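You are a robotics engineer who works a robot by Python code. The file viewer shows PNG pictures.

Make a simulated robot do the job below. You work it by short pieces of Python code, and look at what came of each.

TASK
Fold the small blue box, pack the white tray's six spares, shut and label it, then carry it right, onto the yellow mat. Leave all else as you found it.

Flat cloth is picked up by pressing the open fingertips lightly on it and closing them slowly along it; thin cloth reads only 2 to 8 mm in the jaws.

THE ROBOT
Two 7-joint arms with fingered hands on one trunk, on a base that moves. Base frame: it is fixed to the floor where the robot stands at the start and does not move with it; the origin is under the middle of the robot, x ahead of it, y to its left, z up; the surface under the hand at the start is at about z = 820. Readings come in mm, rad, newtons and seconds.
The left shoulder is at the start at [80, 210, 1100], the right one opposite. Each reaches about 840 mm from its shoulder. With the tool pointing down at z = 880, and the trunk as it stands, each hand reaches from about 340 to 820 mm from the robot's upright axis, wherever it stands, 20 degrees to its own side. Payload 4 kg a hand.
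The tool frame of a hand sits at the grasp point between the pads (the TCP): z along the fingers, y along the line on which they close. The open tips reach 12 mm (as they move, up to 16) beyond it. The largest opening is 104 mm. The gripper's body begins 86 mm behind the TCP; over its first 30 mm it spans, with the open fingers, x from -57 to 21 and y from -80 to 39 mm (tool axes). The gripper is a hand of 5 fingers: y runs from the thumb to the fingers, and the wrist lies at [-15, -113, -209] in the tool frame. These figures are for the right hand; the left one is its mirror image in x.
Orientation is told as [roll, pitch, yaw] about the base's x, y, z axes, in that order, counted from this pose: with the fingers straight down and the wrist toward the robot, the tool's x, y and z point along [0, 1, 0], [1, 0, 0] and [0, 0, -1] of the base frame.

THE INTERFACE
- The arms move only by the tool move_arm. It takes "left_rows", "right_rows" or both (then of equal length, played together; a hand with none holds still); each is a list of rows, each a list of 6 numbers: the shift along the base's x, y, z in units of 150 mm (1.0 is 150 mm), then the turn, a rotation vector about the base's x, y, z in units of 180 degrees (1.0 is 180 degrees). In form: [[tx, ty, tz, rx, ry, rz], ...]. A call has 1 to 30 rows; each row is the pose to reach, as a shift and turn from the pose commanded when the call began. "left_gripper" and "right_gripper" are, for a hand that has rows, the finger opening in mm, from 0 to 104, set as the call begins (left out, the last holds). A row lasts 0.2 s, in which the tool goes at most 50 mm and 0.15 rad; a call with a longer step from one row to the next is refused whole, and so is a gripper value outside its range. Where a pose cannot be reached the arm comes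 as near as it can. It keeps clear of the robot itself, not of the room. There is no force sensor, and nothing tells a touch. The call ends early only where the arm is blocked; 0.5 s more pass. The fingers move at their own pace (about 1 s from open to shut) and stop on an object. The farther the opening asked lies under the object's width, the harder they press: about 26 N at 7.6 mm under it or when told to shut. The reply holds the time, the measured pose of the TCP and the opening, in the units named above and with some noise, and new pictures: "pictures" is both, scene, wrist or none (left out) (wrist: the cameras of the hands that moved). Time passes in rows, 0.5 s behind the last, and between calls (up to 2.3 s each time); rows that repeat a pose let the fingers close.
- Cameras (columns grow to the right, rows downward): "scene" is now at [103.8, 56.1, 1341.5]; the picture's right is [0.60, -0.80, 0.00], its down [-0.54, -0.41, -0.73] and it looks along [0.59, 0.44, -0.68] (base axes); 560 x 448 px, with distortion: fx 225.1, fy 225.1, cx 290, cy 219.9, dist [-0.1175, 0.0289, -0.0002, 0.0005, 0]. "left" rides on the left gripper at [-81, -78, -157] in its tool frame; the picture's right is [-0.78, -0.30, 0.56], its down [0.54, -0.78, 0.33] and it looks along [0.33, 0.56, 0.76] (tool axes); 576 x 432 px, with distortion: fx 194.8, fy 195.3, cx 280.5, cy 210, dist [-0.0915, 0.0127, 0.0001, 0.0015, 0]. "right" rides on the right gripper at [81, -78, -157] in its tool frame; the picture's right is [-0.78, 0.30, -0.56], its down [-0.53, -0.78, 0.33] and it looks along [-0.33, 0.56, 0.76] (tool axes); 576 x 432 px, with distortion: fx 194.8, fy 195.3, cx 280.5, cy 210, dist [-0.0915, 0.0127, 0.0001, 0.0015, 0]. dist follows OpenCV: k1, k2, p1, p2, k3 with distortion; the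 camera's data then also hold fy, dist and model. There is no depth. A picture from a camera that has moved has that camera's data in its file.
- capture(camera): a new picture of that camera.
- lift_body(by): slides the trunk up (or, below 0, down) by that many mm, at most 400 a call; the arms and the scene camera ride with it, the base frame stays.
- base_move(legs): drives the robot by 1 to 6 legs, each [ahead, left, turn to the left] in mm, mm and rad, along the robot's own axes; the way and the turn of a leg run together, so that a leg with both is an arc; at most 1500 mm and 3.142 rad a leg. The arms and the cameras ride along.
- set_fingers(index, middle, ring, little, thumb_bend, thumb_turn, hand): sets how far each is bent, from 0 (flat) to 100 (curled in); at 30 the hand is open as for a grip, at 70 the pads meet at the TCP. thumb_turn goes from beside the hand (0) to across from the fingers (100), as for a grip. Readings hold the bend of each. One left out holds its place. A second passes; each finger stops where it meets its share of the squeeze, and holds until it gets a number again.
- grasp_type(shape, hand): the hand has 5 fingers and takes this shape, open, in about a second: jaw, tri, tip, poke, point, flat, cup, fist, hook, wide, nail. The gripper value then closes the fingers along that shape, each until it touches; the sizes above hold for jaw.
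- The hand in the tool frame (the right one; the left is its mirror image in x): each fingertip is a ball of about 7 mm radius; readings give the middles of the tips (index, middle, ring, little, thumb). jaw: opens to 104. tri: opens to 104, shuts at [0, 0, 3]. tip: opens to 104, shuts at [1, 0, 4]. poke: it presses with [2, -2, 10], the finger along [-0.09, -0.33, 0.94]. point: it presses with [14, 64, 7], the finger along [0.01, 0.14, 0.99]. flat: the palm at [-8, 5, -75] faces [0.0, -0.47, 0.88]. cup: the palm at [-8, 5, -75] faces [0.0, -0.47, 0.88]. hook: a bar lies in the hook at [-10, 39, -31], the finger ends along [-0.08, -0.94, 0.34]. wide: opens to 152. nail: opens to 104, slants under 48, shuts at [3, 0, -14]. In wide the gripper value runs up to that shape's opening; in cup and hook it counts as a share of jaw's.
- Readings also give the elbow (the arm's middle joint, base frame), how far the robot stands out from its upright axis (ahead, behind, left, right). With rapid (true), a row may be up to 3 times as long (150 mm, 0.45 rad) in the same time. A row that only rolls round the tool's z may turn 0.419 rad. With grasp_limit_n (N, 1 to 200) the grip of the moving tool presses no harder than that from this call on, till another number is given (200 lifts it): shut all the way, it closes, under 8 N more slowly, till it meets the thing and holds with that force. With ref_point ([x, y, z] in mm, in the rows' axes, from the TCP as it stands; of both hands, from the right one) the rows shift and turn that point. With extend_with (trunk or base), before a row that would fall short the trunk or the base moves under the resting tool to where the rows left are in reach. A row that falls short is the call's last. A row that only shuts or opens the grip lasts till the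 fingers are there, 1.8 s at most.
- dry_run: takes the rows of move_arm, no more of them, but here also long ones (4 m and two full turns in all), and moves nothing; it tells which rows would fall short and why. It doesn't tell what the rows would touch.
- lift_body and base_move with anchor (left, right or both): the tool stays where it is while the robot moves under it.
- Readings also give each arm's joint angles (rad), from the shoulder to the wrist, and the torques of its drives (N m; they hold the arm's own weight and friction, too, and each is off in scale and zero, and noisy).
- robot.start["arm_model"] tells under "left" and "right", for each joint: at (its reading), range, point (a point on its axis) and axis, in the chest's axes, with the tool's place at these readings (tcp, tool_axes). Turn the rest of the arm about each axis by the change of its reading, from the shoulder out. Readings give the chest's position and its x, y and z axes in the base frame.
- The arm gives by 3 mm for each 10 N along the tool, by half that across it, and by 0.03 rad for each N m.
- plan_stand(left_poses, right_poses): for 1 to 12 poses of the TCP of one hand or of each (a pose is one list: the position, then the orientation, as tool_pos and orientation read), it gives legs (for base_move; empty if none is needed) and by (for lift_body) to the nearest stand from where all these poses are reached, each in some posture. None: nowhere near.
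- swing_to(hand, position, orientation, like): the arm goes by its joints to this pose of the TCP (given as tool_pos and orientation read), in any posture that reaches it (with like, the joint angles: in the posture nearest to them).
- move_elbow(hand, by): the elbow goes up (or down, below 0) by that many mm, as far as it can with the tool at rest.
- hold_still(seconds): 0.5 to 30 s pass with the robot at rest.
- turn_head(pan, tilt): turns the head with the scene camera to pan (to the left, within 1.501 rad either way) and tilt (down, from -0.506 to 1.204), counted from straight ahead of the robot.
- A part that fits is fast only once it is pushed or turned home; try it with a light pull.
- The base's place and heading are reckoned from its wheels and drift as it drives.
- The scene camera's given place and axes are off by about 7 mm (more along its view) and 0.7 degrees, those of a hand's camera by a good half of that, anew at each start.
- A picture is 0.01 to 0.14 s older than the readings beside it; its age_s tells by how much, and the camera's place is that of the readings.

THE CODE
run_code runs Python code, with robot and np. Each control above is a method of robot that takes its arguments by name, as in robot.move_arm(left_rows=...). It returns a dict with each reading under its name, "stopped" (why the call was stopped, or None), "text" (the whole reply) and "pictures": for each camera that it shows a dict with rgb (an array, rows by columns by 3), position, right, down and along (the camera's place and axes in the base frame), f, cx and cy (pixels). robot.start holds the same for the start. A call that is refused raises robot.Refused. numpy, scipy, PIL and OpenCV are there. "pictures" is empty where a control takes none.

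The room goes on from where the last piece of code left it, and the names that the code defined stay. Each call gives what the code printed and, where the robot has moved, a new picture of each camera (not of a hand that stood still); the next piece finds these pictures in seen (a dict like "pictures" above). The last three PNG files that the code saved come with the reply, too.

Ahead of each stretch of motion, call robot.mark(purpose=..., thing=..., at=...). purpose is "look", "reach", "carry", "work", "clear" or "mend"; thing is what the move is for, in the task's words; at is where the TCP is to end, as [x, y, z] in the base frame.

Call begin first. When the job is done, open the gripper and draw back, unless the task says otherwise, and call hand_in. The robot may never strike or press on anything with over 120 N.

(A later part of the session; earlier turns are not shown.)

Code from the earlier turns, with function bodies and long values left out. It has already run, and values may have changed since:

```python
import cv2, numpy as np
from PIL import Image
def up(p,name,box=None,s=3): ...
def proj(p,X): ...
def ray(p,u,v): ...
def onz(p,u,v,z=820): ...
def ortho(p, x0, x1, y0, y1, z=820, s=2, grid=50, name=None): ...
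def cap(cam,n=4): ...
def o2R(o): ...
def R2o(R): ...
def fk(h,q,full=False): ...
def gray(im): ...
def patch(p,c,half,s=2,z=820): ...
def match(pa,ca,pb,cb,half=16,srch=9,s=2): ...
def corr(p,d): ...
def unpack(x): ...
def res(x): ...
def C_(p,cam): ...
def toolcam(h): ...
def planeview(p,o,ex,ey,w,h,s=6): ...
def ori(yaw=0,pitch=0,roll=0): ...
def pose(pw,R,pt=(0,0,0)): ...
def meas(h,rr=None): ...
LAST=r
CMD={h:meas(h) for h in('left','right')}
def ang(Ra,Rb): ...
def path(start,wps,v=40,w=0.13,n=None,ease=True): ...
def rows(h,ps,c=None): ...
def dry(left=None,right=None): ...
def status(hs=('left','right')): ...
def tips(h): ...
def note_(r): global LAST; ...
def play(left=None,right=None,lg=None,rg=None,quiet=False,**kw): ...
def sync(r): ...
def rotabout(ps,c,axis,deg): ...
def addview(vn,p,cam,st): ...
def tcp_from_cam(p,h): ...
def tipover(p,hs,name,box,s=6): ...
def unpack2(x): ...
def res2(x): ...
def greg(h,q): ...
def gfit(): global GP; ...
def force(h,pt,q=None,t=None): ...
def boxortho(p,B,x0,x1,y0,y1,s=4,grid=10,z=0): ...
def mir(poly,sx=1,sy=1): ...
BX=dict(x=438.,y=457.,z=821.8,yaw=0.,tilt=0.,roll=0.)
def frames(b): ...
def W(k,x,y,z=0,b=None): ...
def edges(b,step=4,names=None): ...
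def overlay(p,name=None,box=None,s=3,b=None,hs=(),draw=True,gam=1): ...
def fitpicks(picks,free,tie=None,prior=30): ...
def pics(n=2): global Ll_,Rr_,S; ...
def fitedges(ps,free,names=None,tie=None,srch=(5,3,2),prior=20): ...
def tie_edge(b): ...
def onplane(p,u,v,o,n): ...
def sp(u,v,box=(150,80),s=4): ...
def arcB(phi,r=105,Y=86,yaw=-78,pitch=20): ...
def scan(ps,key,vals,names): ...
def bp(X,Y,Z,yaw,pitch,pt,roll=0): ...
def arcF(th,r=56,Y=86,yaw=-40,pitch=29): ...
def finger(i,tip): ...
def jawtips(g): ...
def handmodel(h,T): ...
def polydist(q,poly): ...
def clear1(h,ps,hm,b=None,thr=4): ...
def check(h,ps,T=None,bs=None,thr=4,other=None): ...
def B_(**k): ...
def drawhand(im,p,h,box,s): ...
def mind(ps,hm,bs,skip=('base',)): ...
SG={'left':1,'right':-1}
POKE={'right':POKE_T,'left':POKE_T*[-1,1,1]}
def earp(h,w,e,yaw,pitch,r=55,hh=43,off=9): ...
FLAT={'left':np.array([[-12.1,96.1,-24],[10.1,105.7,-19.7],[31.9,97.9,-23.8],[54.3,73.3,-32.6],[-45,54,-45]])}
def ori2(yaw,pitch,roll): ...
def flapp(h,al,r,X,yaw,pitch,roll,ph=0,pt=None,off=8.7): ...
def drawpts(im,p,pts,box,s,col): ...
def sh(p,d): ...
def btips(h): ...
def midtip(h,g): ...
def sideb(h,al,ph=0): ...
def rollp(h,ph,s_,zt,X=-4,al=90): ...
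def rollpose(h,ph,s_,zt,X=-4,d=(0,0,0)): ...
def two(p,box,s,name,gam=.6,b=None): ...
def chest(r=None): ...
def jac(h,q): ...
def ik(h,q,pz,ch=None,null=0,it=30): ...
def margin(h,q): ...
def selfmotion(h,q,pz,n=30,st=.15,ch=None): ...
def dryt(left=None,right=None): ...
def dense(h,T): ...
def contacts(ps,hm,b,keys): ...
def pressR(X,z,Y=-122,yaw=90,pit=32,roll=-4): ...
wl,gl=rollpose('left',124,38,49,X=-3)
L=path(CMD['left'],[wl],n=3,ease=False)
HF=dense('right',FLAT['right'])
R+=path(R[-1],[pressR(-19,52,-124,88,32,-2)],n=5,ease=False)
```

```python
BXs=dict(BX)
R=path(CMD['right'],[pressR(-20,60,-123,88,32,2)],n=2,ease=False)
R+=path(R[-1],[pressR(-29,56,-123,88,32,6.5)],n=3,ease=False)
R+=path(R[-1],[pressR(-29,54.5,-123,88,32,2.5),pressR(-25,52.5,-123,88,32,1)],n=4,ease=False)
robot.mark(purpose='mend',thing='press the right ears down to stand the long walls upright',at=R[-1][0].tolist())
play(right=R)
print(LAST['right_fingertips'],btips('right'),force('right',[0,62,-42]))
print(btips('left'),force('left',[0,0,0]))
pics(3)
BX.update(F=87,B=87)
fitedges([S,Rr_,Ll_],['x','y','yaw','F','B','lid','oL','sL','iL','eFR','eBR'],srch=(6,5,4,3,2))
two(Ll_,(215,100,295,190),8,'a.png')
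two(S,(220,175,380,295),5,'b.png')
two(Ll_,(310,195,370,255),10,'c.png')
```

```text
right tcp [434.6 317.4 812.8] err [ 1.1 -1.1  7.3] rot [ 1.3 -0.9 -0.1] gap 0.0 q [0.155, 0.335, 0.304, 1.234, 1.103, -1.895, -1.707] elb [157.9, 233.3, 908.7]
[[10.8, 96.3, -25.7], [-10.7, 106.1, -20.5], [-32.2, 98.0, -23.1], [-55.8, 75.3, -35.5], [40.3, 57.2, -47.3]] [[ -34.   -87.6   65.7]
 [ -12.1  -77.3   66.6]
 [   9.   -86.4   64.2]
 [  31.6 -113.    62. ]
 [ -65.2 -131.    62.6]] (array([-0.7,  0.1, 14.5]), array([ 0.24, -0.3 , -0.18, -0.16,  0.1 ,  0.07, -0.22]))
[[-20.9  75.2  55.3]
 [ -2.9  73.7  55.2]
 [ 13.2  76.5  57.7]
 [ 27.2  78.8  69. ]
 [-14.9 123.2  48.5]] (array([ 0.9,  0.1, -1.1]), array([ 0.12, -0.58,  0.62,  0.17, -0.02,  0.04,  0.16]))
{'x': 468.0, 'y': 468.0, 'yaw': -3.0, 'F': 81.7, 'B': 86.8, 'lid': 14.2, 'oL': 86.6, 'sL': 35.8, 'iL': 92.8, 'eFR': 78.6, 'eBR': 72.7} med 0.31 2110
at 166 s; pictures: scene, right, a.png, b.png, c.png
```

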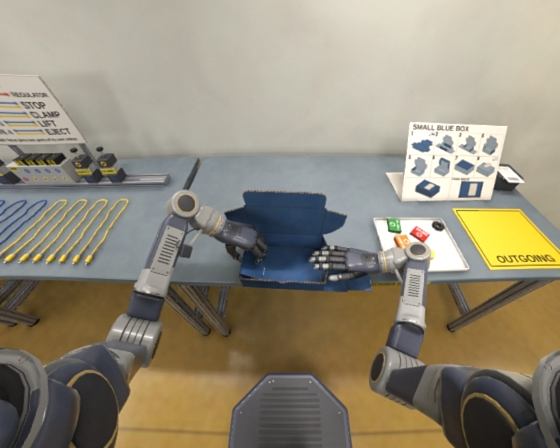

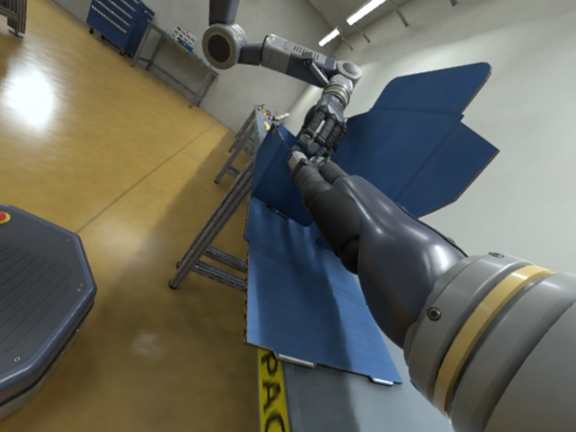

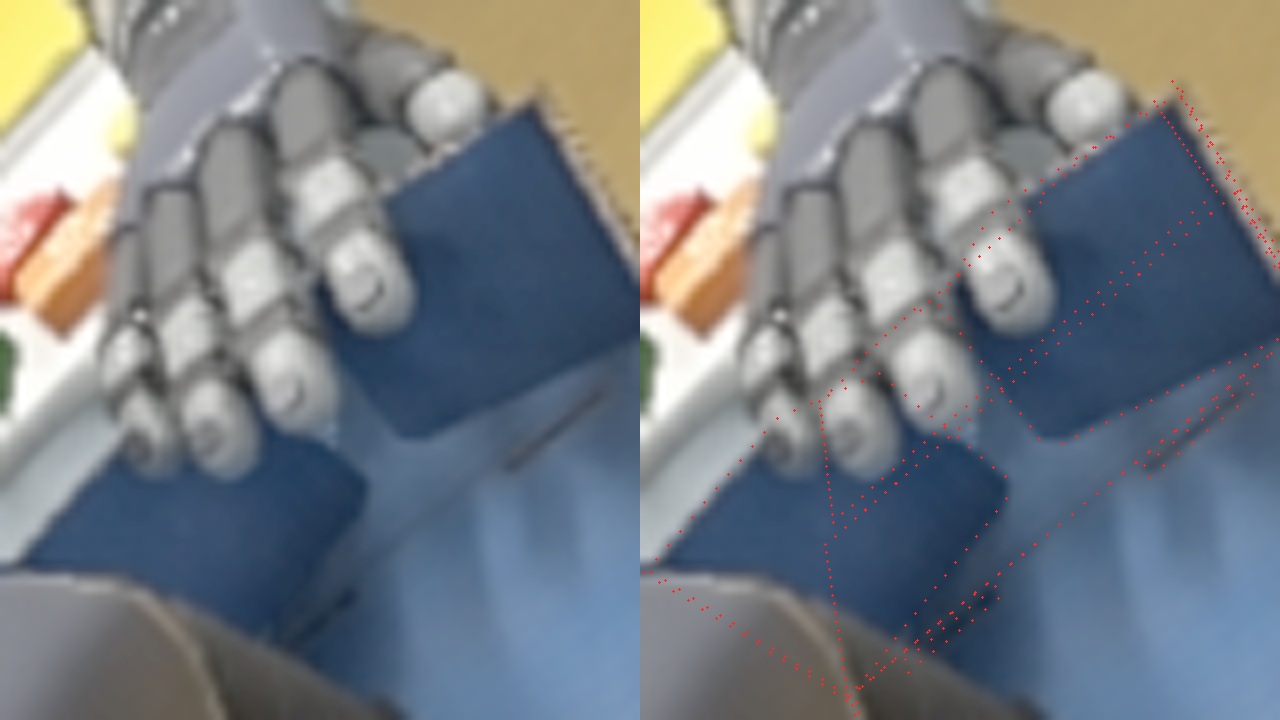

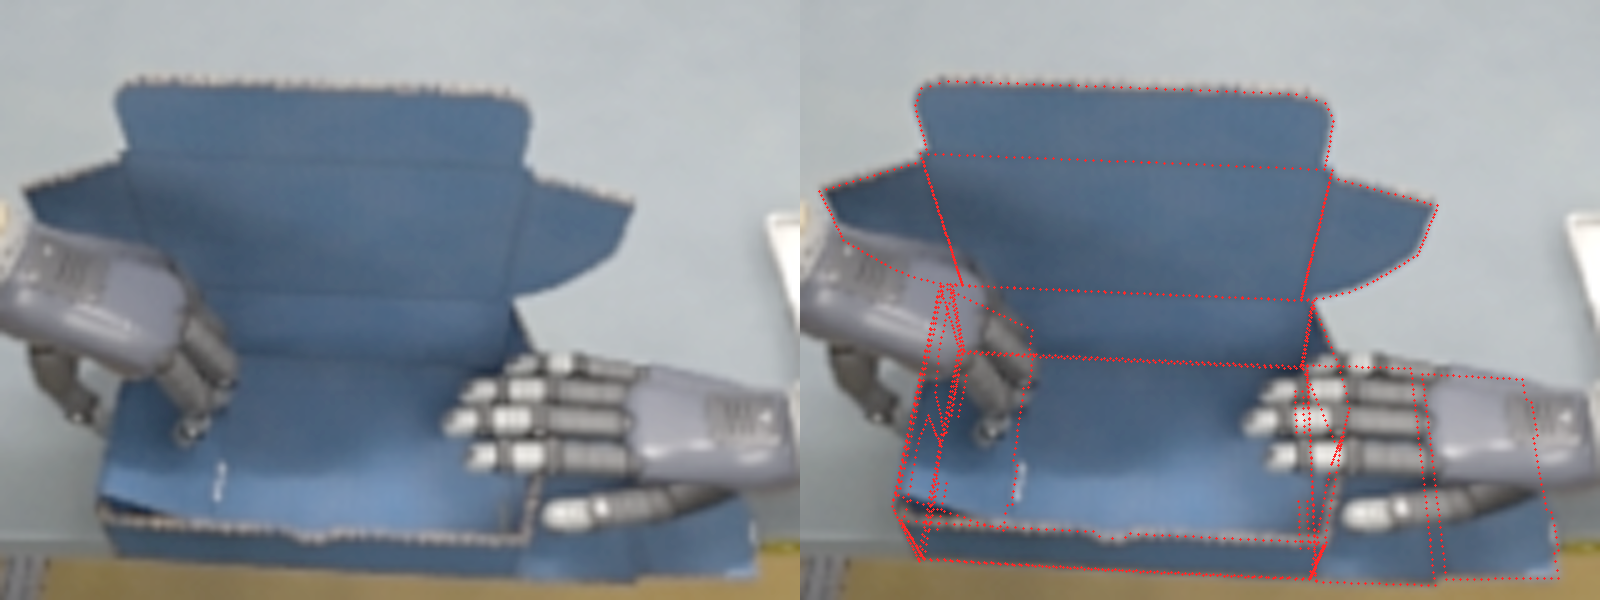

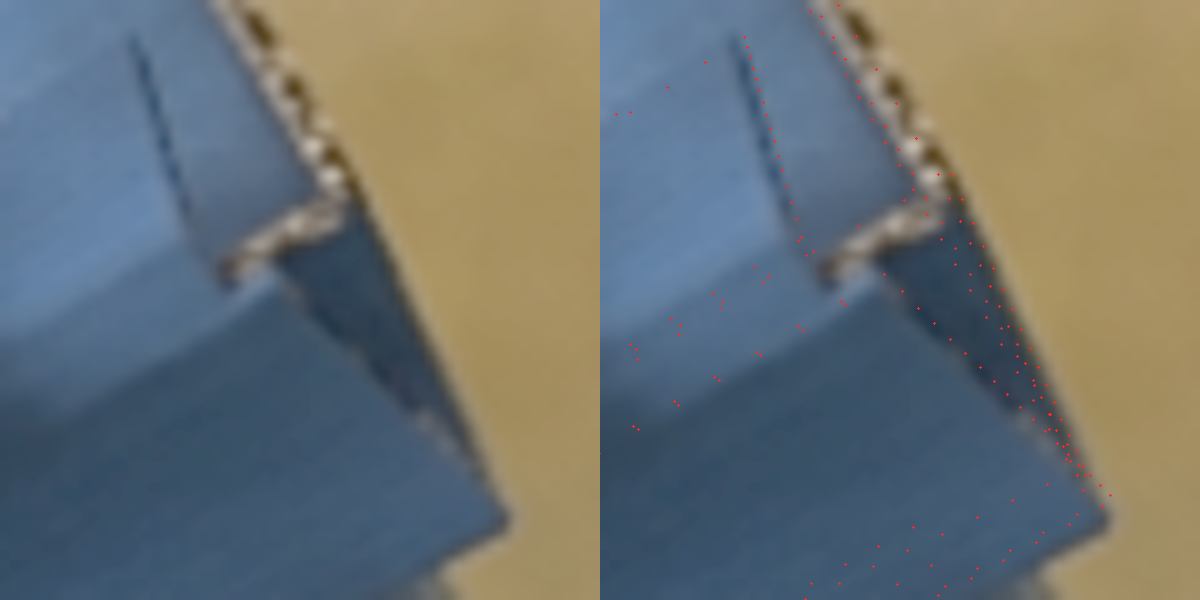

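```python
R=path(CMD['right'],[pressR(-21.5,48.5,-137,88,32,-1.5)],n=5,ease=False)
robot.mark(purpose='mend',thing='press the right ears down to stand the long walls upright',at=R[-1][0].tolist())
play(right=R)
print(LAST['right_fingertips'],btips('right'),force('right',[0,62,-42]))
print(btips('left'),force('left',[0,0,0]))
pics(3)
BX.update(F=87,B=87,eFR=64,eBR=58)
fitedges([S,Rr_,Ll_],['x','y','yaw','F','B','lid','oL','sL','iL','eFR','eBR'],srch=(6,5,4,3,2))
two(Ll_,(215,100,295,190),8,'a.png')
two(S,(220,175,380,295),5,'b.png')
two(Ll_,(310,195,370,255),10,'c.png')
```

```text
right tcp [438.4 300.  809.9] err [-0.1 -1.8  8.5] rot [ 1.1 -0.6  0.1] gap 96.2 q [0.197, 0.356, 0.309, 1.197, 1.084, -1.915, -1.777] elb [162.3, 230.6, 910.5]
[[12.8, 94.5, -23.1], [-10.7, 106.1, -20.5], [-32.2, 98.0, -23.1], [-54.9, 76.0, -35.4], [40.3, 57.2, -47.3]] [[ -33.6 -102.1   58.9]
 [  -9.9  -91.8   63.8]
 [  11.3 -100.8   62.3]
 [  33.2 -126.7   61.3]
 [ -62.7 -145.7   58.2]] (array([ 0.8, -1.1, 15.3]), array([ 0.3 ,  0.27, -0.29, -0.91,  0.08,  0.02, -0.3 ]))
[[-20.2  77.6  55.5]
 [ -2.2  76.2  55.4]
 [ 13.8  78.9  57.9]
 [ 27.9  81.3  69.2]
 [-14.5 124.6  49.5]] (array([0.9, 0.4, 0.2]), array([-0.21, -0.16,  0.48, -0.11, -0.03,  0.  ,  0.19]))
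{'x': 468.0, 'y': 470.0, 'yaw': -3.0, 'F': 89.7, 'B': 88.2, 'lid': 14.0, 'oL': 88.7, 'sL': 31.4, 'iL': 95.5, 'eFR': 52.1, 'eBR': 50.5} med 0.28 2195
at 168 s; pictures: scene, right, a.png, b.png, c.png
```

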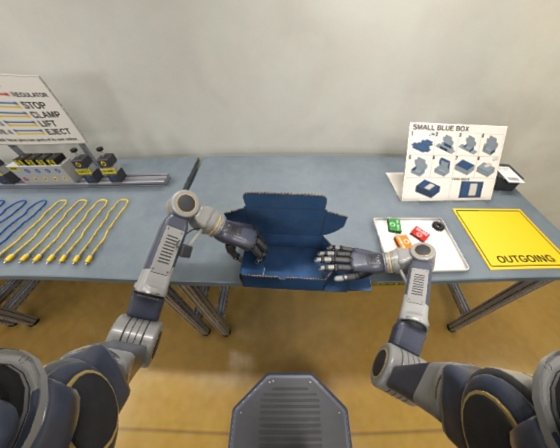

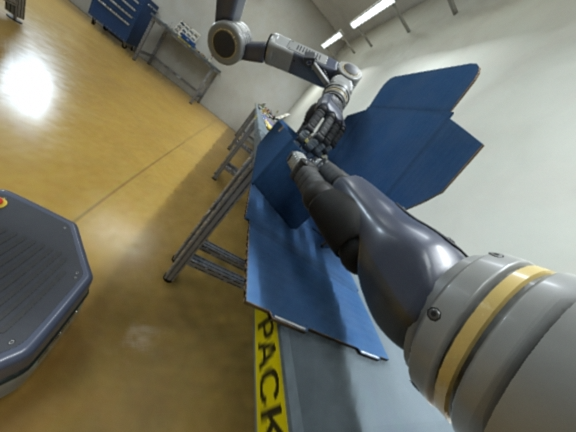

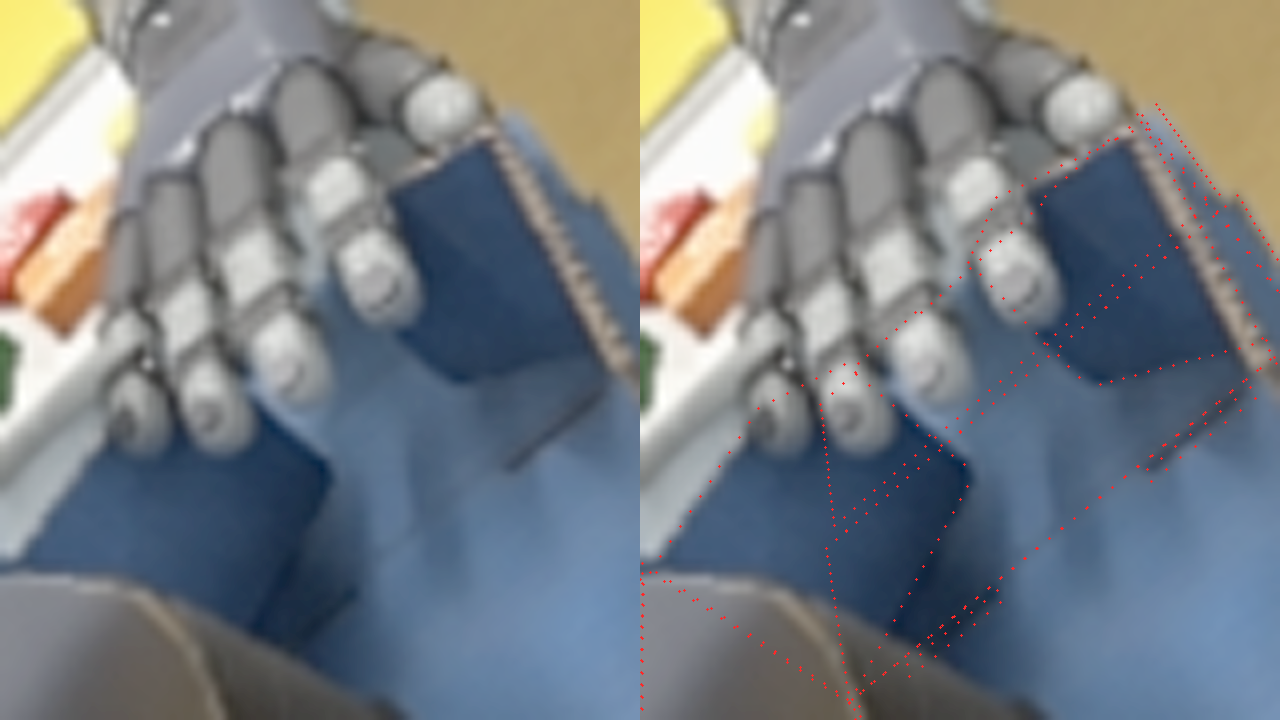

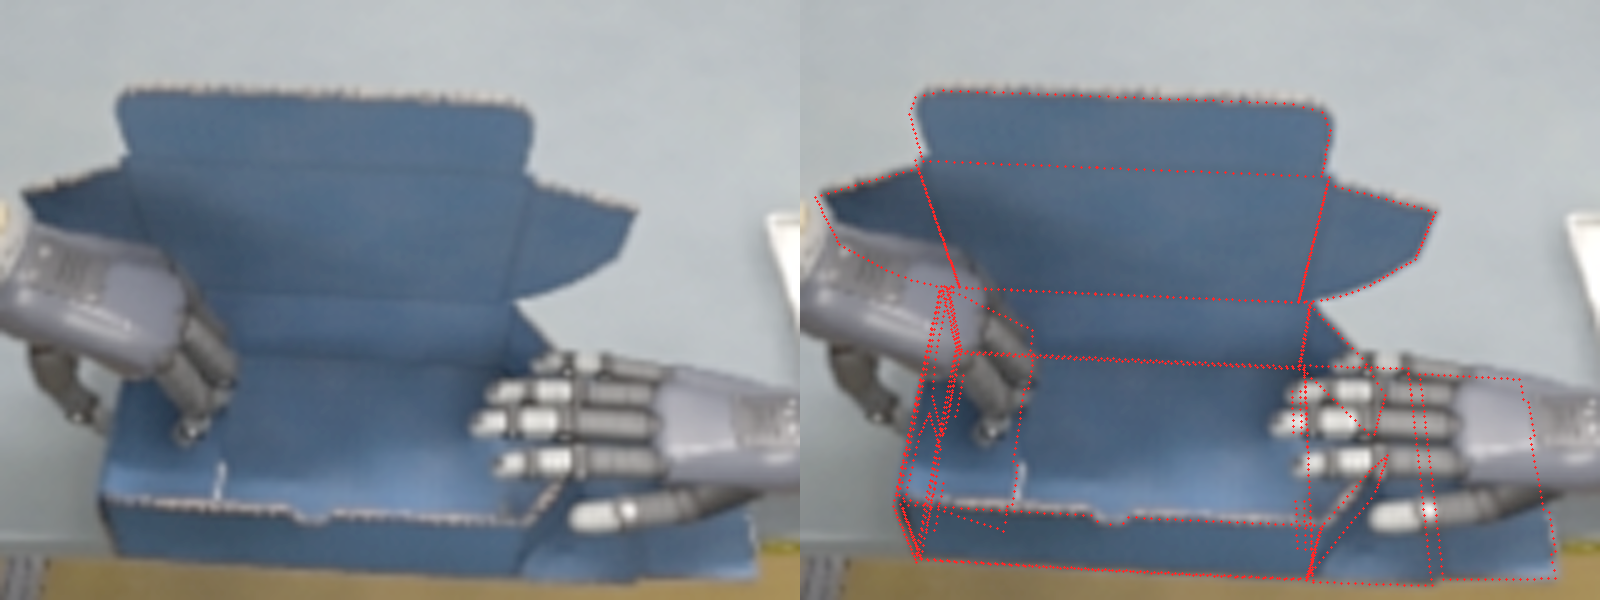

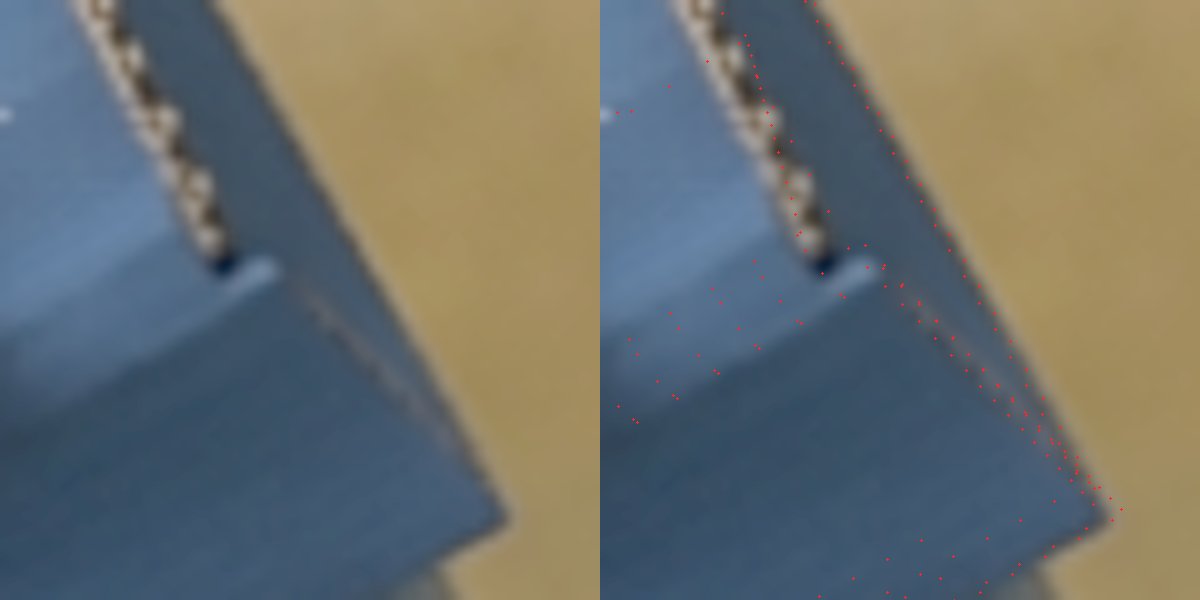

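```python
BX['y']=468.8
w1,_=rollpose('left',145,39,45,X=-3,d=(1.5,0,1)); w2,g2=rollpose('left',168,36,39,X=-3,d=(1.5,0,0))
L=path(CMD['left'],[w1,w2],n=5,ease=False); print(g2)
R=path(CMD['right'],[pressR(-22.5,48.5,-137,88,32,-1.2)],n=2,ease=False)
robot.mark(purpose='work',thing='left inner wall of the blue box',at=L[-1][0].tolist())
play(left=L,right=R,lg=float(g2))
print(LAST['left_fingertips'],LAST['left_finger_gap'],btips('left'),force('left',[0,0,0]),force('right',[0,62,-42]))
pics(3)
BX.update(sL=72,iL=95,oL=90)
fitedges([S,Rr_,Ll_],['x','y','yaw','F','B','lid','oL','sL','iL','eFR','eBR'],srch=(5,4,3,2))
two(S,(225,225,305,295),9,'b.png')
two(Ll_,(270,170,370,270),7,'c.png')
```

```text
16.163257782321338
left tcp [457.6 578.4 863.1] err [-3.4  1.6  0.4] rot [-0.1  0.4 -0.1] gap 20.5 q [0.541, 0.714, -0.855, 1.477, 1.031, -1.74, -1.105] elb [227.8, 771.4, 963.1]
right tcp [438.6 301.9 809.4] err [ 1.6 -0.8  8. ] rot [ 1.2 -0.7 -0.1] gap 0.0 q [0.194, 0.356, 0.309, 1.197, 1.084, -1.913, -1.772] elb [162.2, 232.0, 909.1]
[[-5.3, 12.2, 3.1], [10.7, 13.3, 2.2], [27.8, 12.6, -0.8], [42.5, 13.7, -12.2], [-0.7, -14.9, 0.4]] 20.5 [[-21.4  97.4  36. ]
 [ -5.3  96.2  36.7]
 [ 11.8  96.4  39.5]
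 [ 26.6  93.6  50.5]
 [-16.6 123.8  42.6]] (array([1. , 1.6, 1.9]), array([-0.77,  0.14,  0.44, -0.22, -0.1 , -0.04,  0.22])) (array([ 0.5, -0.3, 15.9]), array([ 0.28,  0.4 , -0.34, -0.83,  0.05,  0.01, -0.34]))
{'x': 467.7, 'y': 468.2, 'yaw': -2.9, 'F': 89.7, 'B': 90.2, 'lid': 11.3, 'oL': 89.4, 'sL': 47.1, 'iL': 118.7, 'eFR': 52.6, 'eBR': 50.2} med 0.31 2132
at 170 s; pictures: scene, left, b.png, c.png
```

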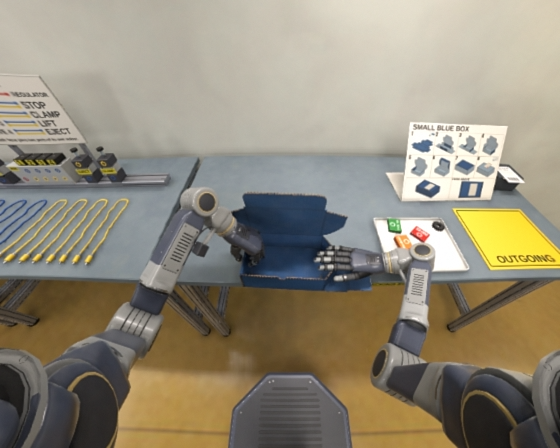

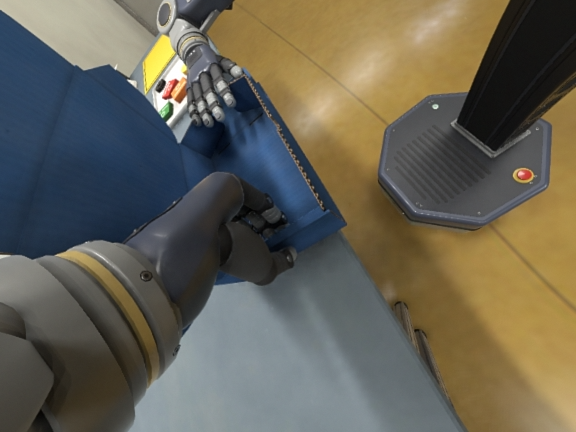

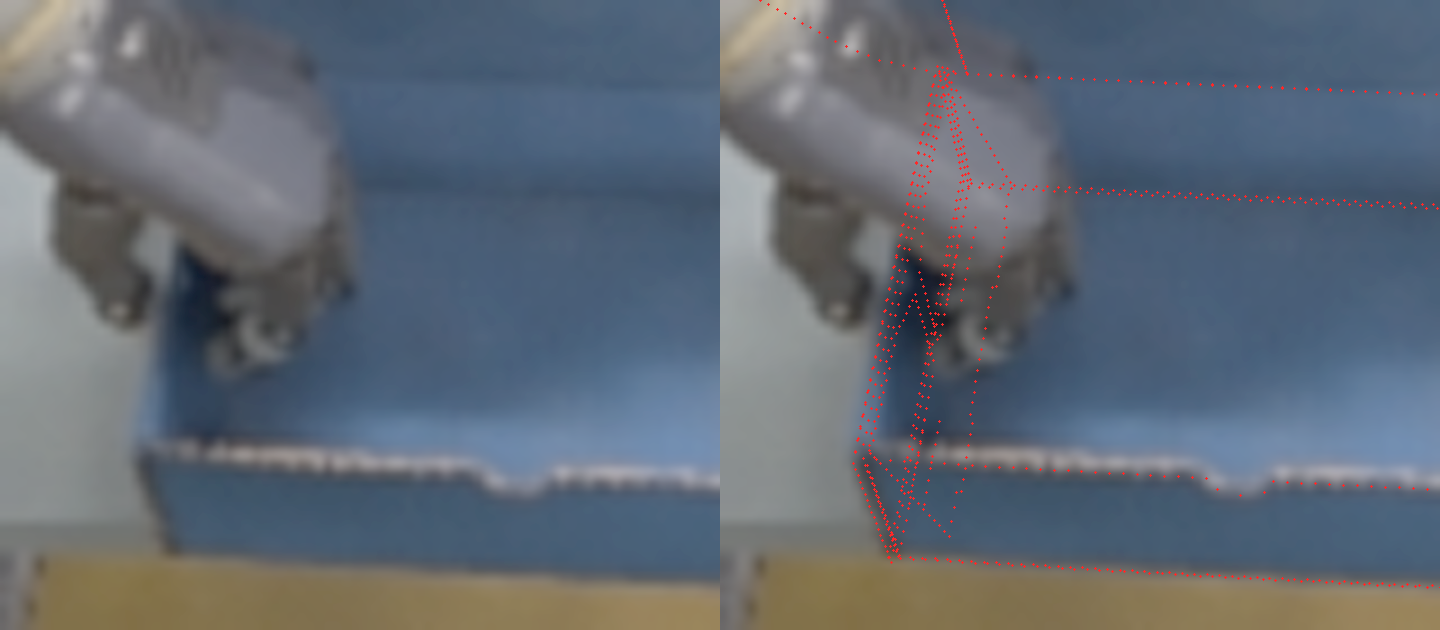

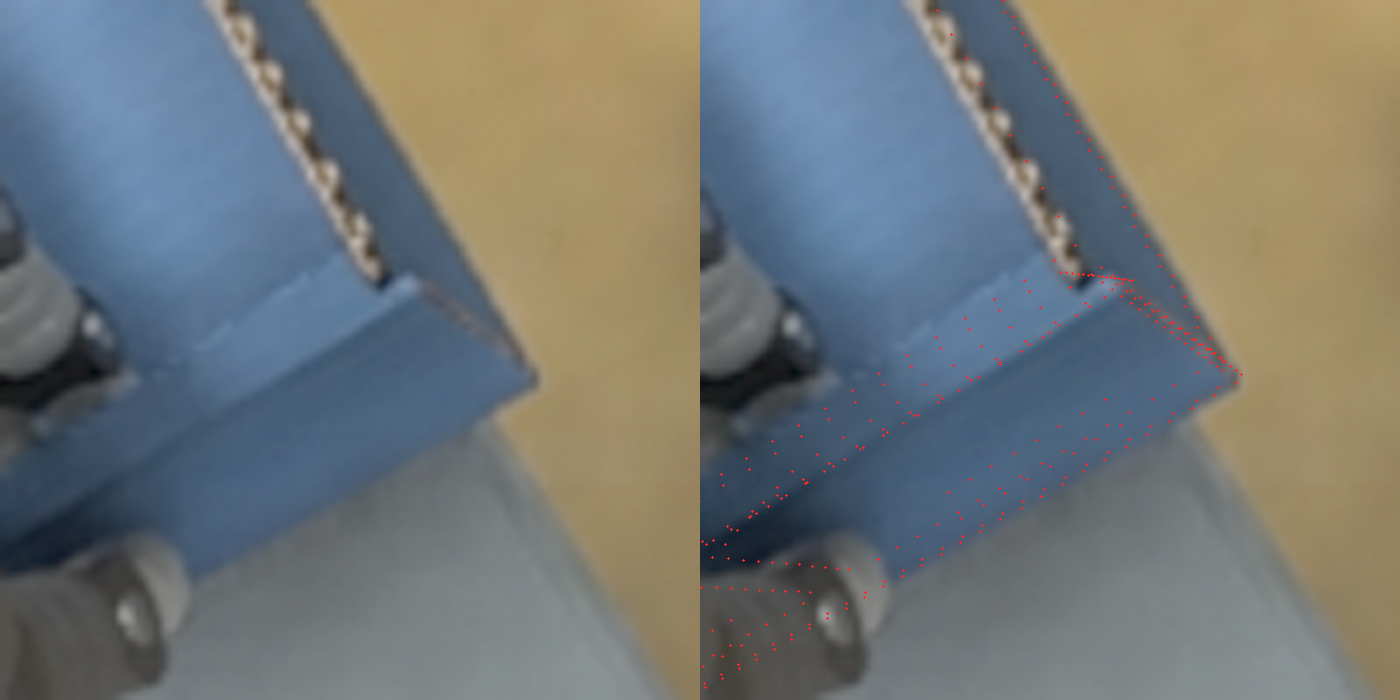

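```python
Rb,tb=frames(BX)['base']
print(((CMD['left'][0]-tb)@Rb).round(1))
L=path(CMD['left'],[bp(-13.5,112,38,-90,-8,(0,0,0))],n=3,ease=False); L+=[L[-1]]
L+=path(L[-1],[bp(-13.5,112,31,-90,-12,(0,0,0))],n=3,ease=False)
robot.mark(purpose='work',thing='left inner wall of the blue box, tabs into their slots',at=L[-1][0].tolist())
play(left=L,lg=0,grasp_limit_n=200)
print(LAST['left_fingertips'],LAST['left_finger_gap'],btips('left'),force('left',[0,0,0]),force('right',[0,62,-42]))
print(LAST['text'][-600:])
pics(4)
BX.update(sL=80,iL=100,oL=90)
two(S,(225,225,305,295),9,'b.png')
two(Ll_,(270,170,370,270),7,'c.png')
two(Rr_,(240,100,340,200),7,'a.png')
```

```text
[-12.2 108.3  40.4]
left tcp [457.3 580.1 860.6] err [-2.6 -0.5  7.3] rot [-0.4  0.  -0.2] gap 6.7 q [0.543, 0.728, -0.899, 1.482, 1.004, -1.735, -1.082] elb [230.3, 773.3, 967.6]
[[-1.0, 6.6, 2.5], [12.0, 7.5, 3.0], [26.8, 8.1, -1.1], [43.0, 5.0, -12.3], [0.7, -11.7, 2.2]] 6.7 [[-17.  105.4  34.6]
 [ -4.1 104.6  33.9]
 [ 10.7 103.2  37.8]
 [ 27.  103.9  49.2]
 [-15.3 123.3  38.5]] (array([-1.7,  1.4, 19.5]), array([-0.82,  0.19,  0.29, -0.18, -0.11, -0.06,  0.16])) (array([ 1.4,  0. , 13.6]), array([ 0.46, -0.33, -0.44, -0.31,  0.14,  0.09, -0.29]))
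, 106.1, -20.5], [-32.2, 98.0, -23.1], [-54.1, 74.8, -36.5], [40.3, 57.2, -47.3]]
right_joint angles: [0.194, 0.358, 0.307, 1.19, 1.079, -1.909, -1.772]
right_joint torques: [-0.58, 3.97, -0.33, 2.46, -1.53, -0.06, 0.0]
right_elbow: [166.4, 234.0, 913.3]
left joints allow a turn about the tool's z of: [2.269, -2.618]
trunk travel left (down, up): [-575.0, 265.0]
robot x, y, heading: [-6.1, 447.5, 0.005]
stands out: [528.0, 270.0, 393.0, 412.0]
chest position: [-3.4, 451.3, 1200.9]
chest axes: [[1.0, 0.0032, 0.001], [-0.0032, 1.0, 0.0002], [-0.0009, -0.0002, 1.0]]
head pan, tilt: [0.002, 0.852]
at 172 s; pictures: scene, left, b.png, c.png, a.png
```

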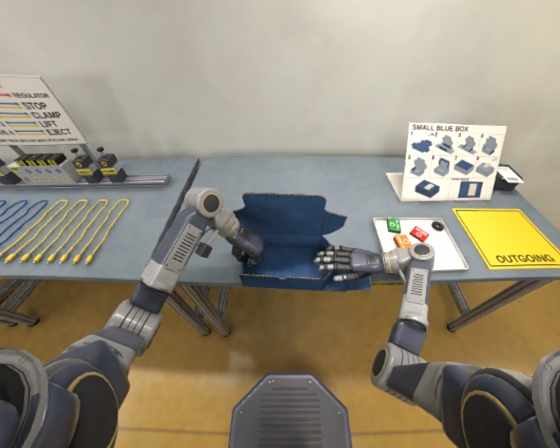

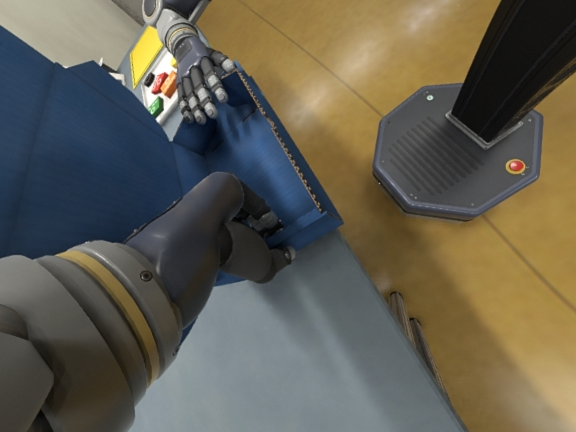

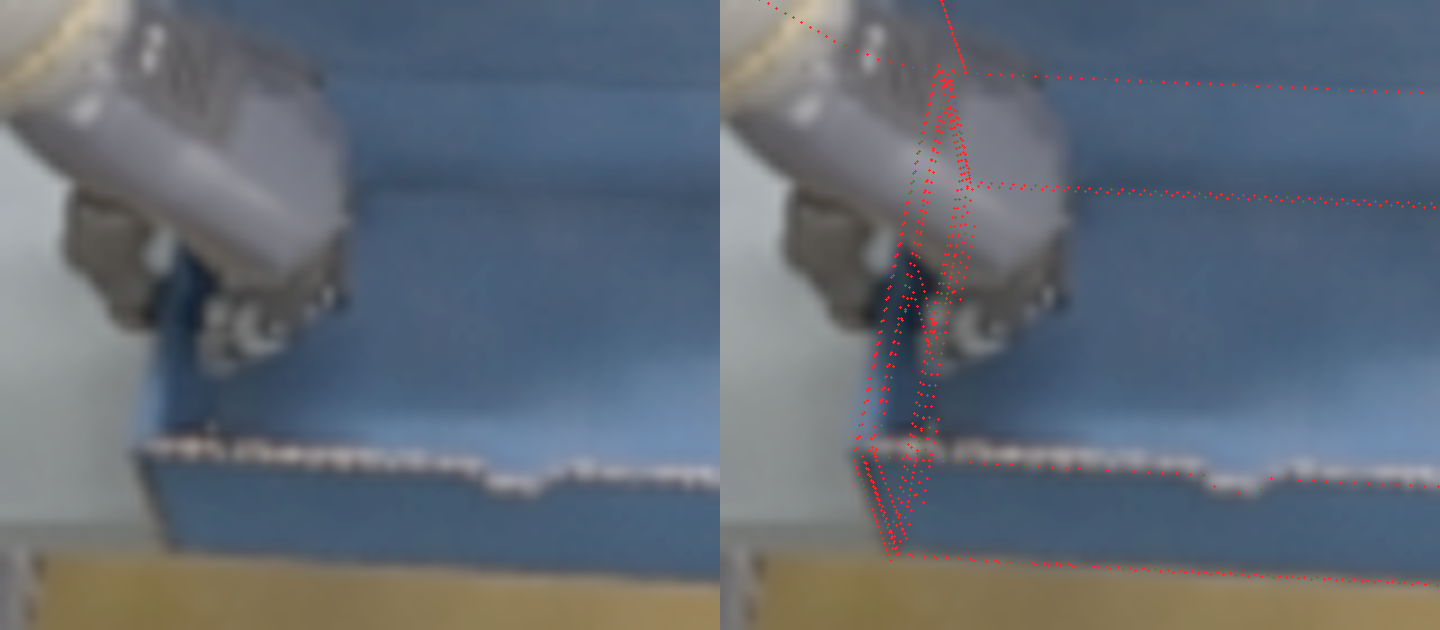

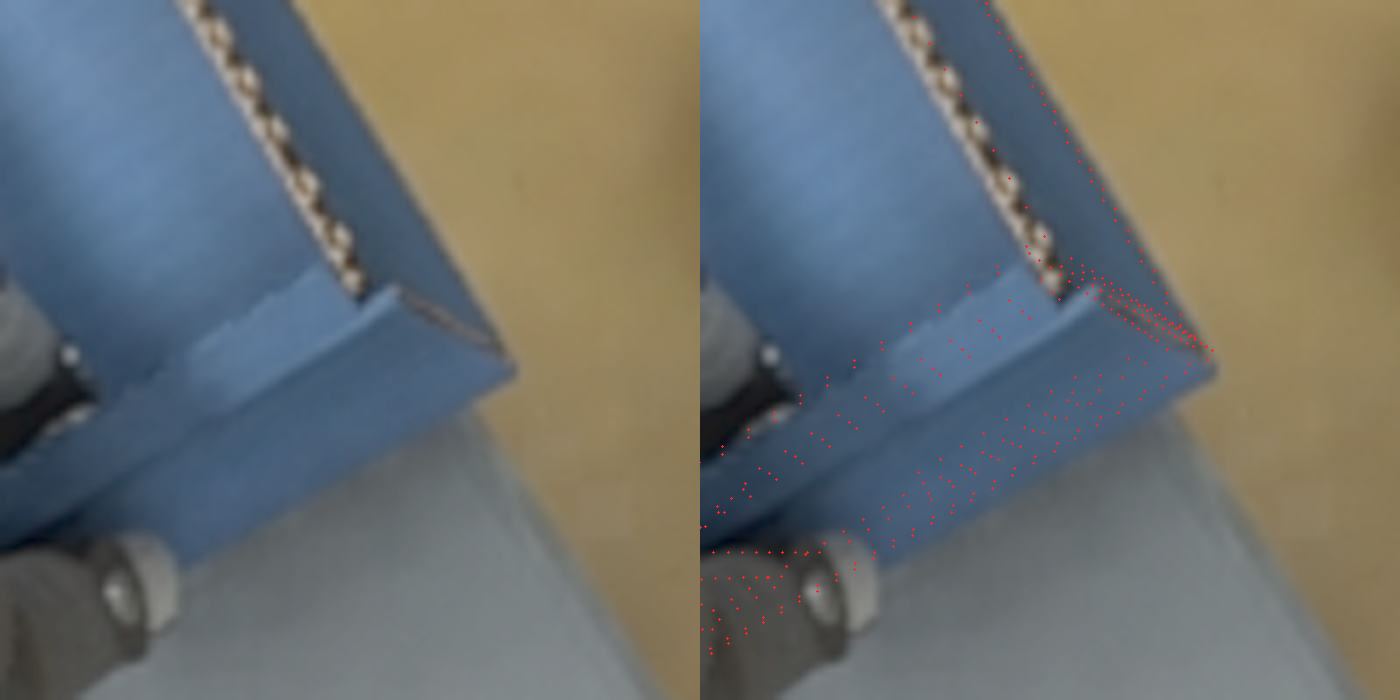

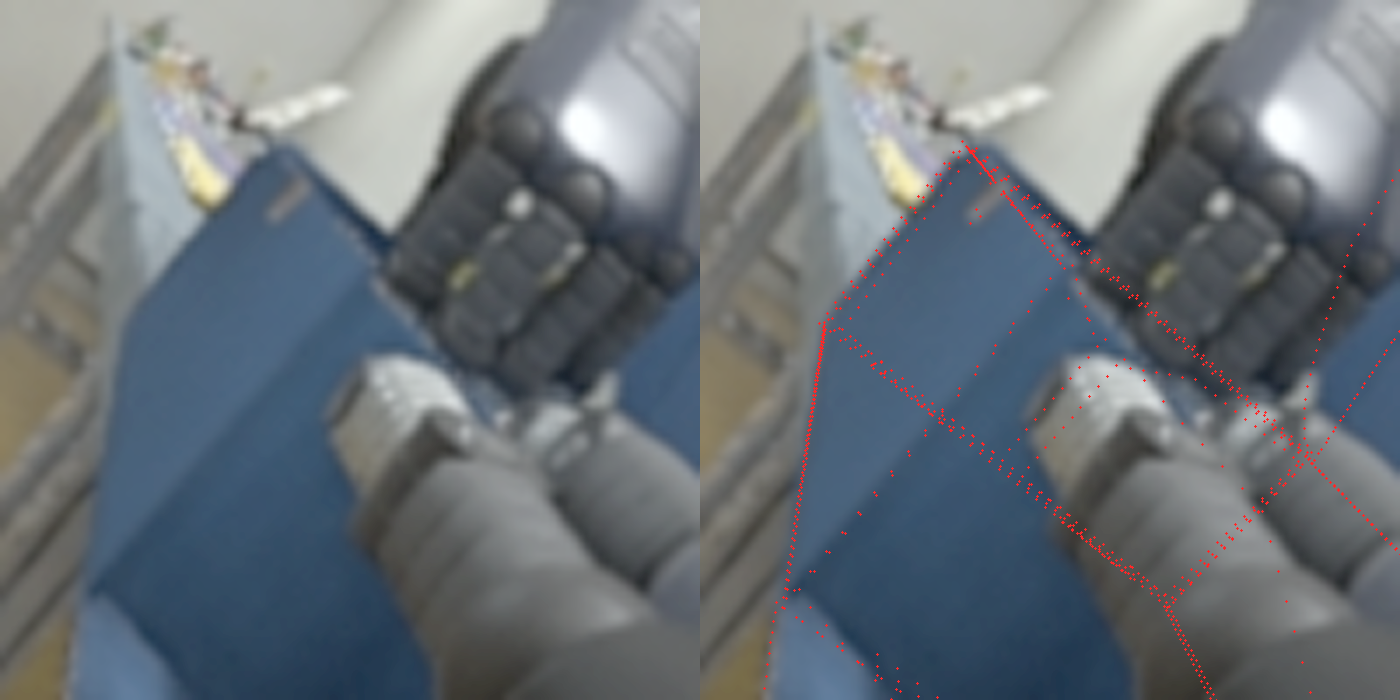

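```python
print(LAST['text'][:300])
pics(8)
box=(300,195,350,235); s=20
im=overlay(Ll_,None,box,s,gam=.6,draw=False)
im=np.clip((im.astype(float)-im.mean((0,1)))*2.2+128,0,255).astype(np.uint8)
Image.fromarray(im).save('a.png')
Rb,tb=frames(BX)['base']
def pix2box(p,u,v,axis,val):
    d=ray(p,np.array([[u,v]],float))[0] if np.ndim(ray(p,np.array([[u,v]],float)))==2 else ray(p,np.array([[u,v]],float))
    Rb,tb=frames(BX)['base']; o=(p['position']-tb)@Rb; d=d@Rb; return (o+d*(val-o[axis])/d[axis]).round(1)
print((Ll_['position']-tb)@Rb)
```

```text
time_s: 171.9
left_tool_pos: [457.3, 580.1, 860.6]
left_orientation: [0.0, 0.202, -1.625]
left_finger_gap: 6.7
left_shape: wide
left_bend: [70.0, 70.0, 70.0, 71.0, 65.0, 100.0]
left_fingertips: [[-1.0, 6.6, 2.5], [12.0, 7.5, 3.0], [26.8, 8.1, -1.1], [43.0, 5.0, -12.3], [0.7, -11.7, 2.2]]
left_joint 
[-98.4673 160.4089 212.0225]
at 172 s; pictures: a.png
```

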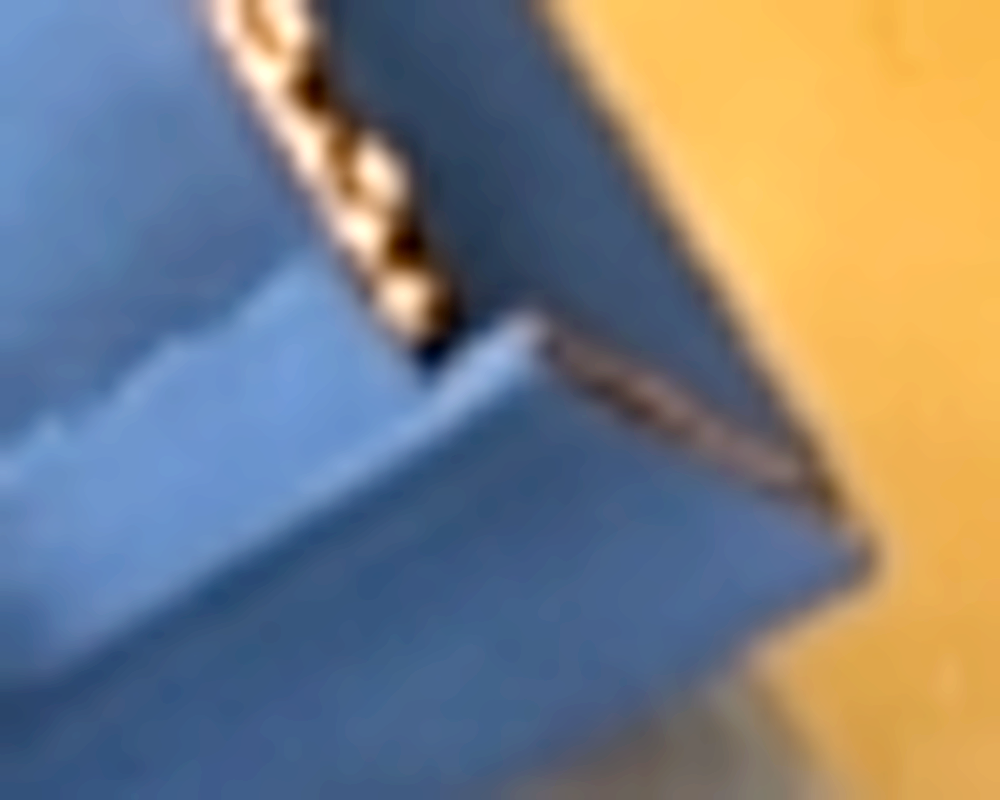

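```python
def pb(u,v,axis,val,p=None,box=(300,195),s=20): return pix2box(p or Ll_,box[0]+u/s-.5,box[1]+v/s-.5,axis,val)
print('outer top corner',pb(545,335,0,-75.5),pb(530,310,0,-75.5))
print('outer bottom corner',pb(880,565,0,-75.5),pb(880,565,2,-2))
print('strip near',pb(425,385,0,-71.5),'strip far',pb(310,250,0,-71.5))
print('front wall top end',pb(425,330,2,67.5))
```

```text
Traceback (most recent call last):
  File "code99", line 2, in <module>
    print('outer top corner',pb(545,335,0,-75.5),pb(530,310,0,-75.5))
                             ~~^^^^^^^^^^^^^^^^^
  File "code99", line 1, in pb
    def pb(u,v,axis,val,p=None,box=(300,195),s=20): return pix2box(p or Ll_,box[0]+u/s-.5,box[1]+v/s-.5,axis,val)
                                                           ~~~~~~~^^^^^^^^^^^^^^^^^^^^^^^^^^^^^^^^^^^^^^^^^^^^^^^
  File "code98", line 10, in pix2box
    d=ray(p,np.array([[u,v]],float))[0] if np.ndim(ray(p,np.array([[u,v]],float)))==2 else ray(p,np.array([[u,v]],float))
                                                   ~~~^^^^^^^^^^^^^^^^^^^^^^^^^^^
TypeError: ray() missing 1 required positional argument: 'v'
at 172 s; pictures: none, as the robot has not moved
```

```python
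def pix2box(p,u,v,axis,val):
    Rb,tb=frames(BX)['base']; o=(p['position']-tb)@Rb; d=ray(p,u,v)@Rb; return (o+d*(val-o[axis])/d[axis]).round(1)
print('outer top corner',pb(545,335,2,68),pb(530,310,2,68))
print('outer bottom corner',pb(880,565,2,-2))
for z in(68,70,72,74): print(z,'strip near',pb(425,385,2,z),'strip far',pb(310,250,2,z))
print('front wall top end',pb(425,330,2,67.5))
```

```text
outer top corner [-76.  117.6  68. ] [-76.  116.5  68. ]
outer bottom corner [-74.3 117.7  -2. ]
68 strip near [-71.1 116.7  68. ] strip far [-69.8 109.6  68. ]
70 strip near [-71.5 117.3  70. ] strip far [-70.2 110.3  70. ]
72 strip near [-71.8 117.9  72. ] strip far [-70.6 111.   72. ]
74 strip near [-72.2 118.5  74. ] strip far [-71.  111.7  74. ]
front wall top end [-72.1 114.7  67.5]
at 172 s; pictures: none, as the robot has not moved
```

```python
BX.update(sL=48,iL=132,oL=90,eFL=90,eBL=90,y=468.6)
POKE['right']=np.array([[2.3,3.5,4.0],[-8.5,-2.1,-42.2],[-25.4,-8.3,-50.3],[-38.5,-9.2,-56.1],[11.5,0,-38.7]]); PK=POKE['right'][0].copy()
HP=dense('right',POKE['right'])
def hh(pr,hr,pl,hl):
    A=hr[1]@pr[1].T+pr[0];B=hl[1]@pl[1].T+pl[0]; d=np.linalg.norm(A[:,None]-B[None],axis=2)-hr[2][:,None]-hl[2][None]; j=np.unravel_index(d.argmin(),d.shape)
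    return hr[0][j[0]],hl[0][j[1]],round(float(d[j]),1)
HL=dense('left',LAST['left_fingertips'])
for yaw in(0,15,30,45):
    for pit in(25,32,40):
        p=bp(-58,110.5,77,yaw,pit,PK); print(yaw,pit,hh(p,HP,meas('left'),HL),contacts(p,HP,BX,['F'])['F'][:2])
```

```text
0 25 ('midP', 'palm', -1.8) ('idxTIP', 11.3)
0 32 ('midP', 'palm', 2.6) ('idxTIP', 11.3)
0 40 ('midP', 'palm', 8.2) ('idxTIP', 11.3)
15 25 ('midP', 'palm', -2.4) ('idxTIP', 11.3)
15 32 ('midP', 'palm', 0.9) ('idxTIP', 11.3)
15 40 ('midP', 'palm', 5.7) ('idxTIP', 11.3)
30 25 ('ringP', 'palm', -5.2) ('idxTIP', 11.3)
30 32 ('ringP', 'palm', -1.5) ('idxTIP', 11.3)
30 40 ('ringP', 'palm', 2.8) ('idxTIP', 11.3)
45 25 ('ringP', 'palm', -9.3) ('idxTIP', 11.3)
45 32 ('ringP', 'palm', -7.1) ('idxTIP', 11.3)
45 40 ('ringP', 'palm', -4.0) ('idxTIP', 11.3)
at 172 s; pictures: none, as the robot has not moved
```

```python
POINT=POKE['right'].copy(); POINT[0]=[14,63,0]; HT=dense('right',POINT)
def witharm(h,hm,pz,elb):
    nm,P_,rad=hm; w=np.array([15*SG[h],-113,-209.]); e=(np.array(elb)-pz[0])@pz[1]
    ex=[w+(e-w)*s for s in np.linspace(.1,1,10)]
    return list(nm)+['forearm']*10,np.vstack([P_,ex]),np.r_[rad,[46]*10]
HLa=witharm('left',HL,meas('left'),LAST['left_elbow'])
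for yaw in(10,25,40,55):
    for pit in(-8,-18):
        p=bp(-56,110.5,77,yaw,pit,POINT[0]); q,e=ik('right',[-.9,1.0,.5,1.7,-.3,-1.2,0],p); c,Rc=chest(); el=Rc@fk('right',q,True)[2][3]+c
        print(yaw,pit,hh(p,witharm('right',HT,p,el),meas('left'),HLa),q.round(2),margin('right',q).min().round(2),el.round(0))
```

```text
10 -8 ('idxP', 'palm', 13.7) [-1.39  0.58  0.55  1.71 -0.63 -1.75  0.47] 0.26 [ 93. 390. 941.]
10 -18 ('idxP', 'palm', 7.6) [-1.3   0.72  0.59  1.6  -0.61 -1.88  0.37] 0.13 [114. 423. 966.]
25 -8 ('idxP', 'palm', 12.8) [-1.28  0.53  0.53  1.78 -0.44 -1.73  0.19] 0.28 [105. 374. 933.]
25 -18 ('idxP', 'thenar', 6.6) [-1.21  0.69  0.54  1.64 -0.46 -1.88  0.11] 0.12 [129. 409. 959.]
40 -8 ('idxP', 'palm', 11.9) [-1.15  0.51  0.5   1.8  -0.24 -1.73 -0.1 ] 0.28 [120. 365. 931.]
40 -18 ('idxP', 'thenar', 6.0) [-1.09  0.67  0.48  1.64 -0.32 -1.89 -0.14] 0.11 [147. 399. 956.]
55 -8 ('midP', 'palm', 3.7) [-1.01  0.53  0.47  1.75 -0.06 -1.76 -0.39] 0.25 [141. 361. 934.]
55 -18 ('midP', 'palm', -0.3) [-0.98  0.69  0.42  1.6  -0.17 -1.91 -0.39] 0.1 [167. 390. 957.]
at 172 s; pictures: none, as the robot has not moved
```

```python
Ra=path(CMD['right'],[pressR(-22,85,-128,86,31,-1),pressR(-35,165,-90,68,20,0)],v=40,w=.14)
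pa=bp(-62,108,100,35,-12,POINT[0])
Rb_=path(Ra[-1],[bp(-75,40,135,48,2,POINT[0]),pa],v=42,w=.14)
check('right',Ra,T=FLAT['right'],thr=5,other=([meas('left')],None)); print('-')
check('right',Rb_,T=POINT,thr=8,other=([meas('left')],None))
print(len(Ra),len(Rb_),dryt(right=Ra+Rb_+path(pa,[sh(pa,[0,0,-35])])))
```

```text
-
r 5 {'hand': ('idxM', 'palm', 20)}
r 6 {'hand': ('idxP', 'palm', 15)}
5 7 every row is in reach
at 172 s; pictures: scene
```

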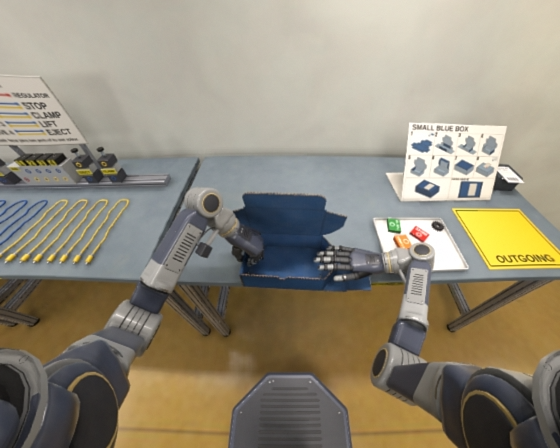

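```python
robot.mark(purpose='reach',thing='top of the left side wall of the blue box',at=pa[0].tolist())
play(right=Ra)
r=note_(robot.grasp_type(shape='point',hand='right'))
print(LAST['right_fingertips'],LAST['right_bend'],btips('left'),force('left',[0,0,0]))
pics(6)
BX.update(eFR=70,eBR=70)
fitedges([S,Rr_,Ll_],['x','y','yaw','F','B','lid','eFR','eBR'],srch=(6,4,3,2))
overlay(Rr_,'c.png',s=2,gam=.7)
uv=proj(Rr_,np.array([W('base',0,110,30)]))[0]; bx=(int(uv[0])-55,max(0,int(uv[1])-50),int(uv[0])+55,max(0,int(uv[1])-50)+100)
two(Rr_,bx,7,'a.png',gam=.5)
```

```text
right tcp [410.2 340.6 924.9] err [ 1.1  0.4 -0.9] rot [ 0.1  0.2 -0. ] gap 0.0 q [0.023, 0.202, 0.262, 1.951, 0.956, -1.78, -1.016] elb [119.4, 249.0, 902.9]
[[14.4, 65.2, -1.2], [-10.3, -7.8, -52.1], [-24.1, -10.1, -59.5], [-38.4, -10.3, -61.5], [19.4, 33.5, -27.4]] [28.0, 97.0, 98.0, 96.0, 100.0, 61.0] [[-20.  104.7  34.5]
 [ -3.7 105.1  35.2]
 [ 11.4 103.5  37.3]
 [ 27.1 103.4  50.8]
 [-15.1 121.5  38.8]] (array([-0.9,  1.3, 19.4]), array([-0.49, -0.15,  0.31,  0.26, -0.12, -0.03,  0.13]))
{'x': 467.6, 'y': 469.3, 'yaw': -2.8, 'F': 90.2, 'B': 90.8, 'lid': 10.3, 'eFR': 66.8, 'eBR': 60.9} med 0.27 2275
at 175 s; pictures: scene, right, c.png, a.png
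```

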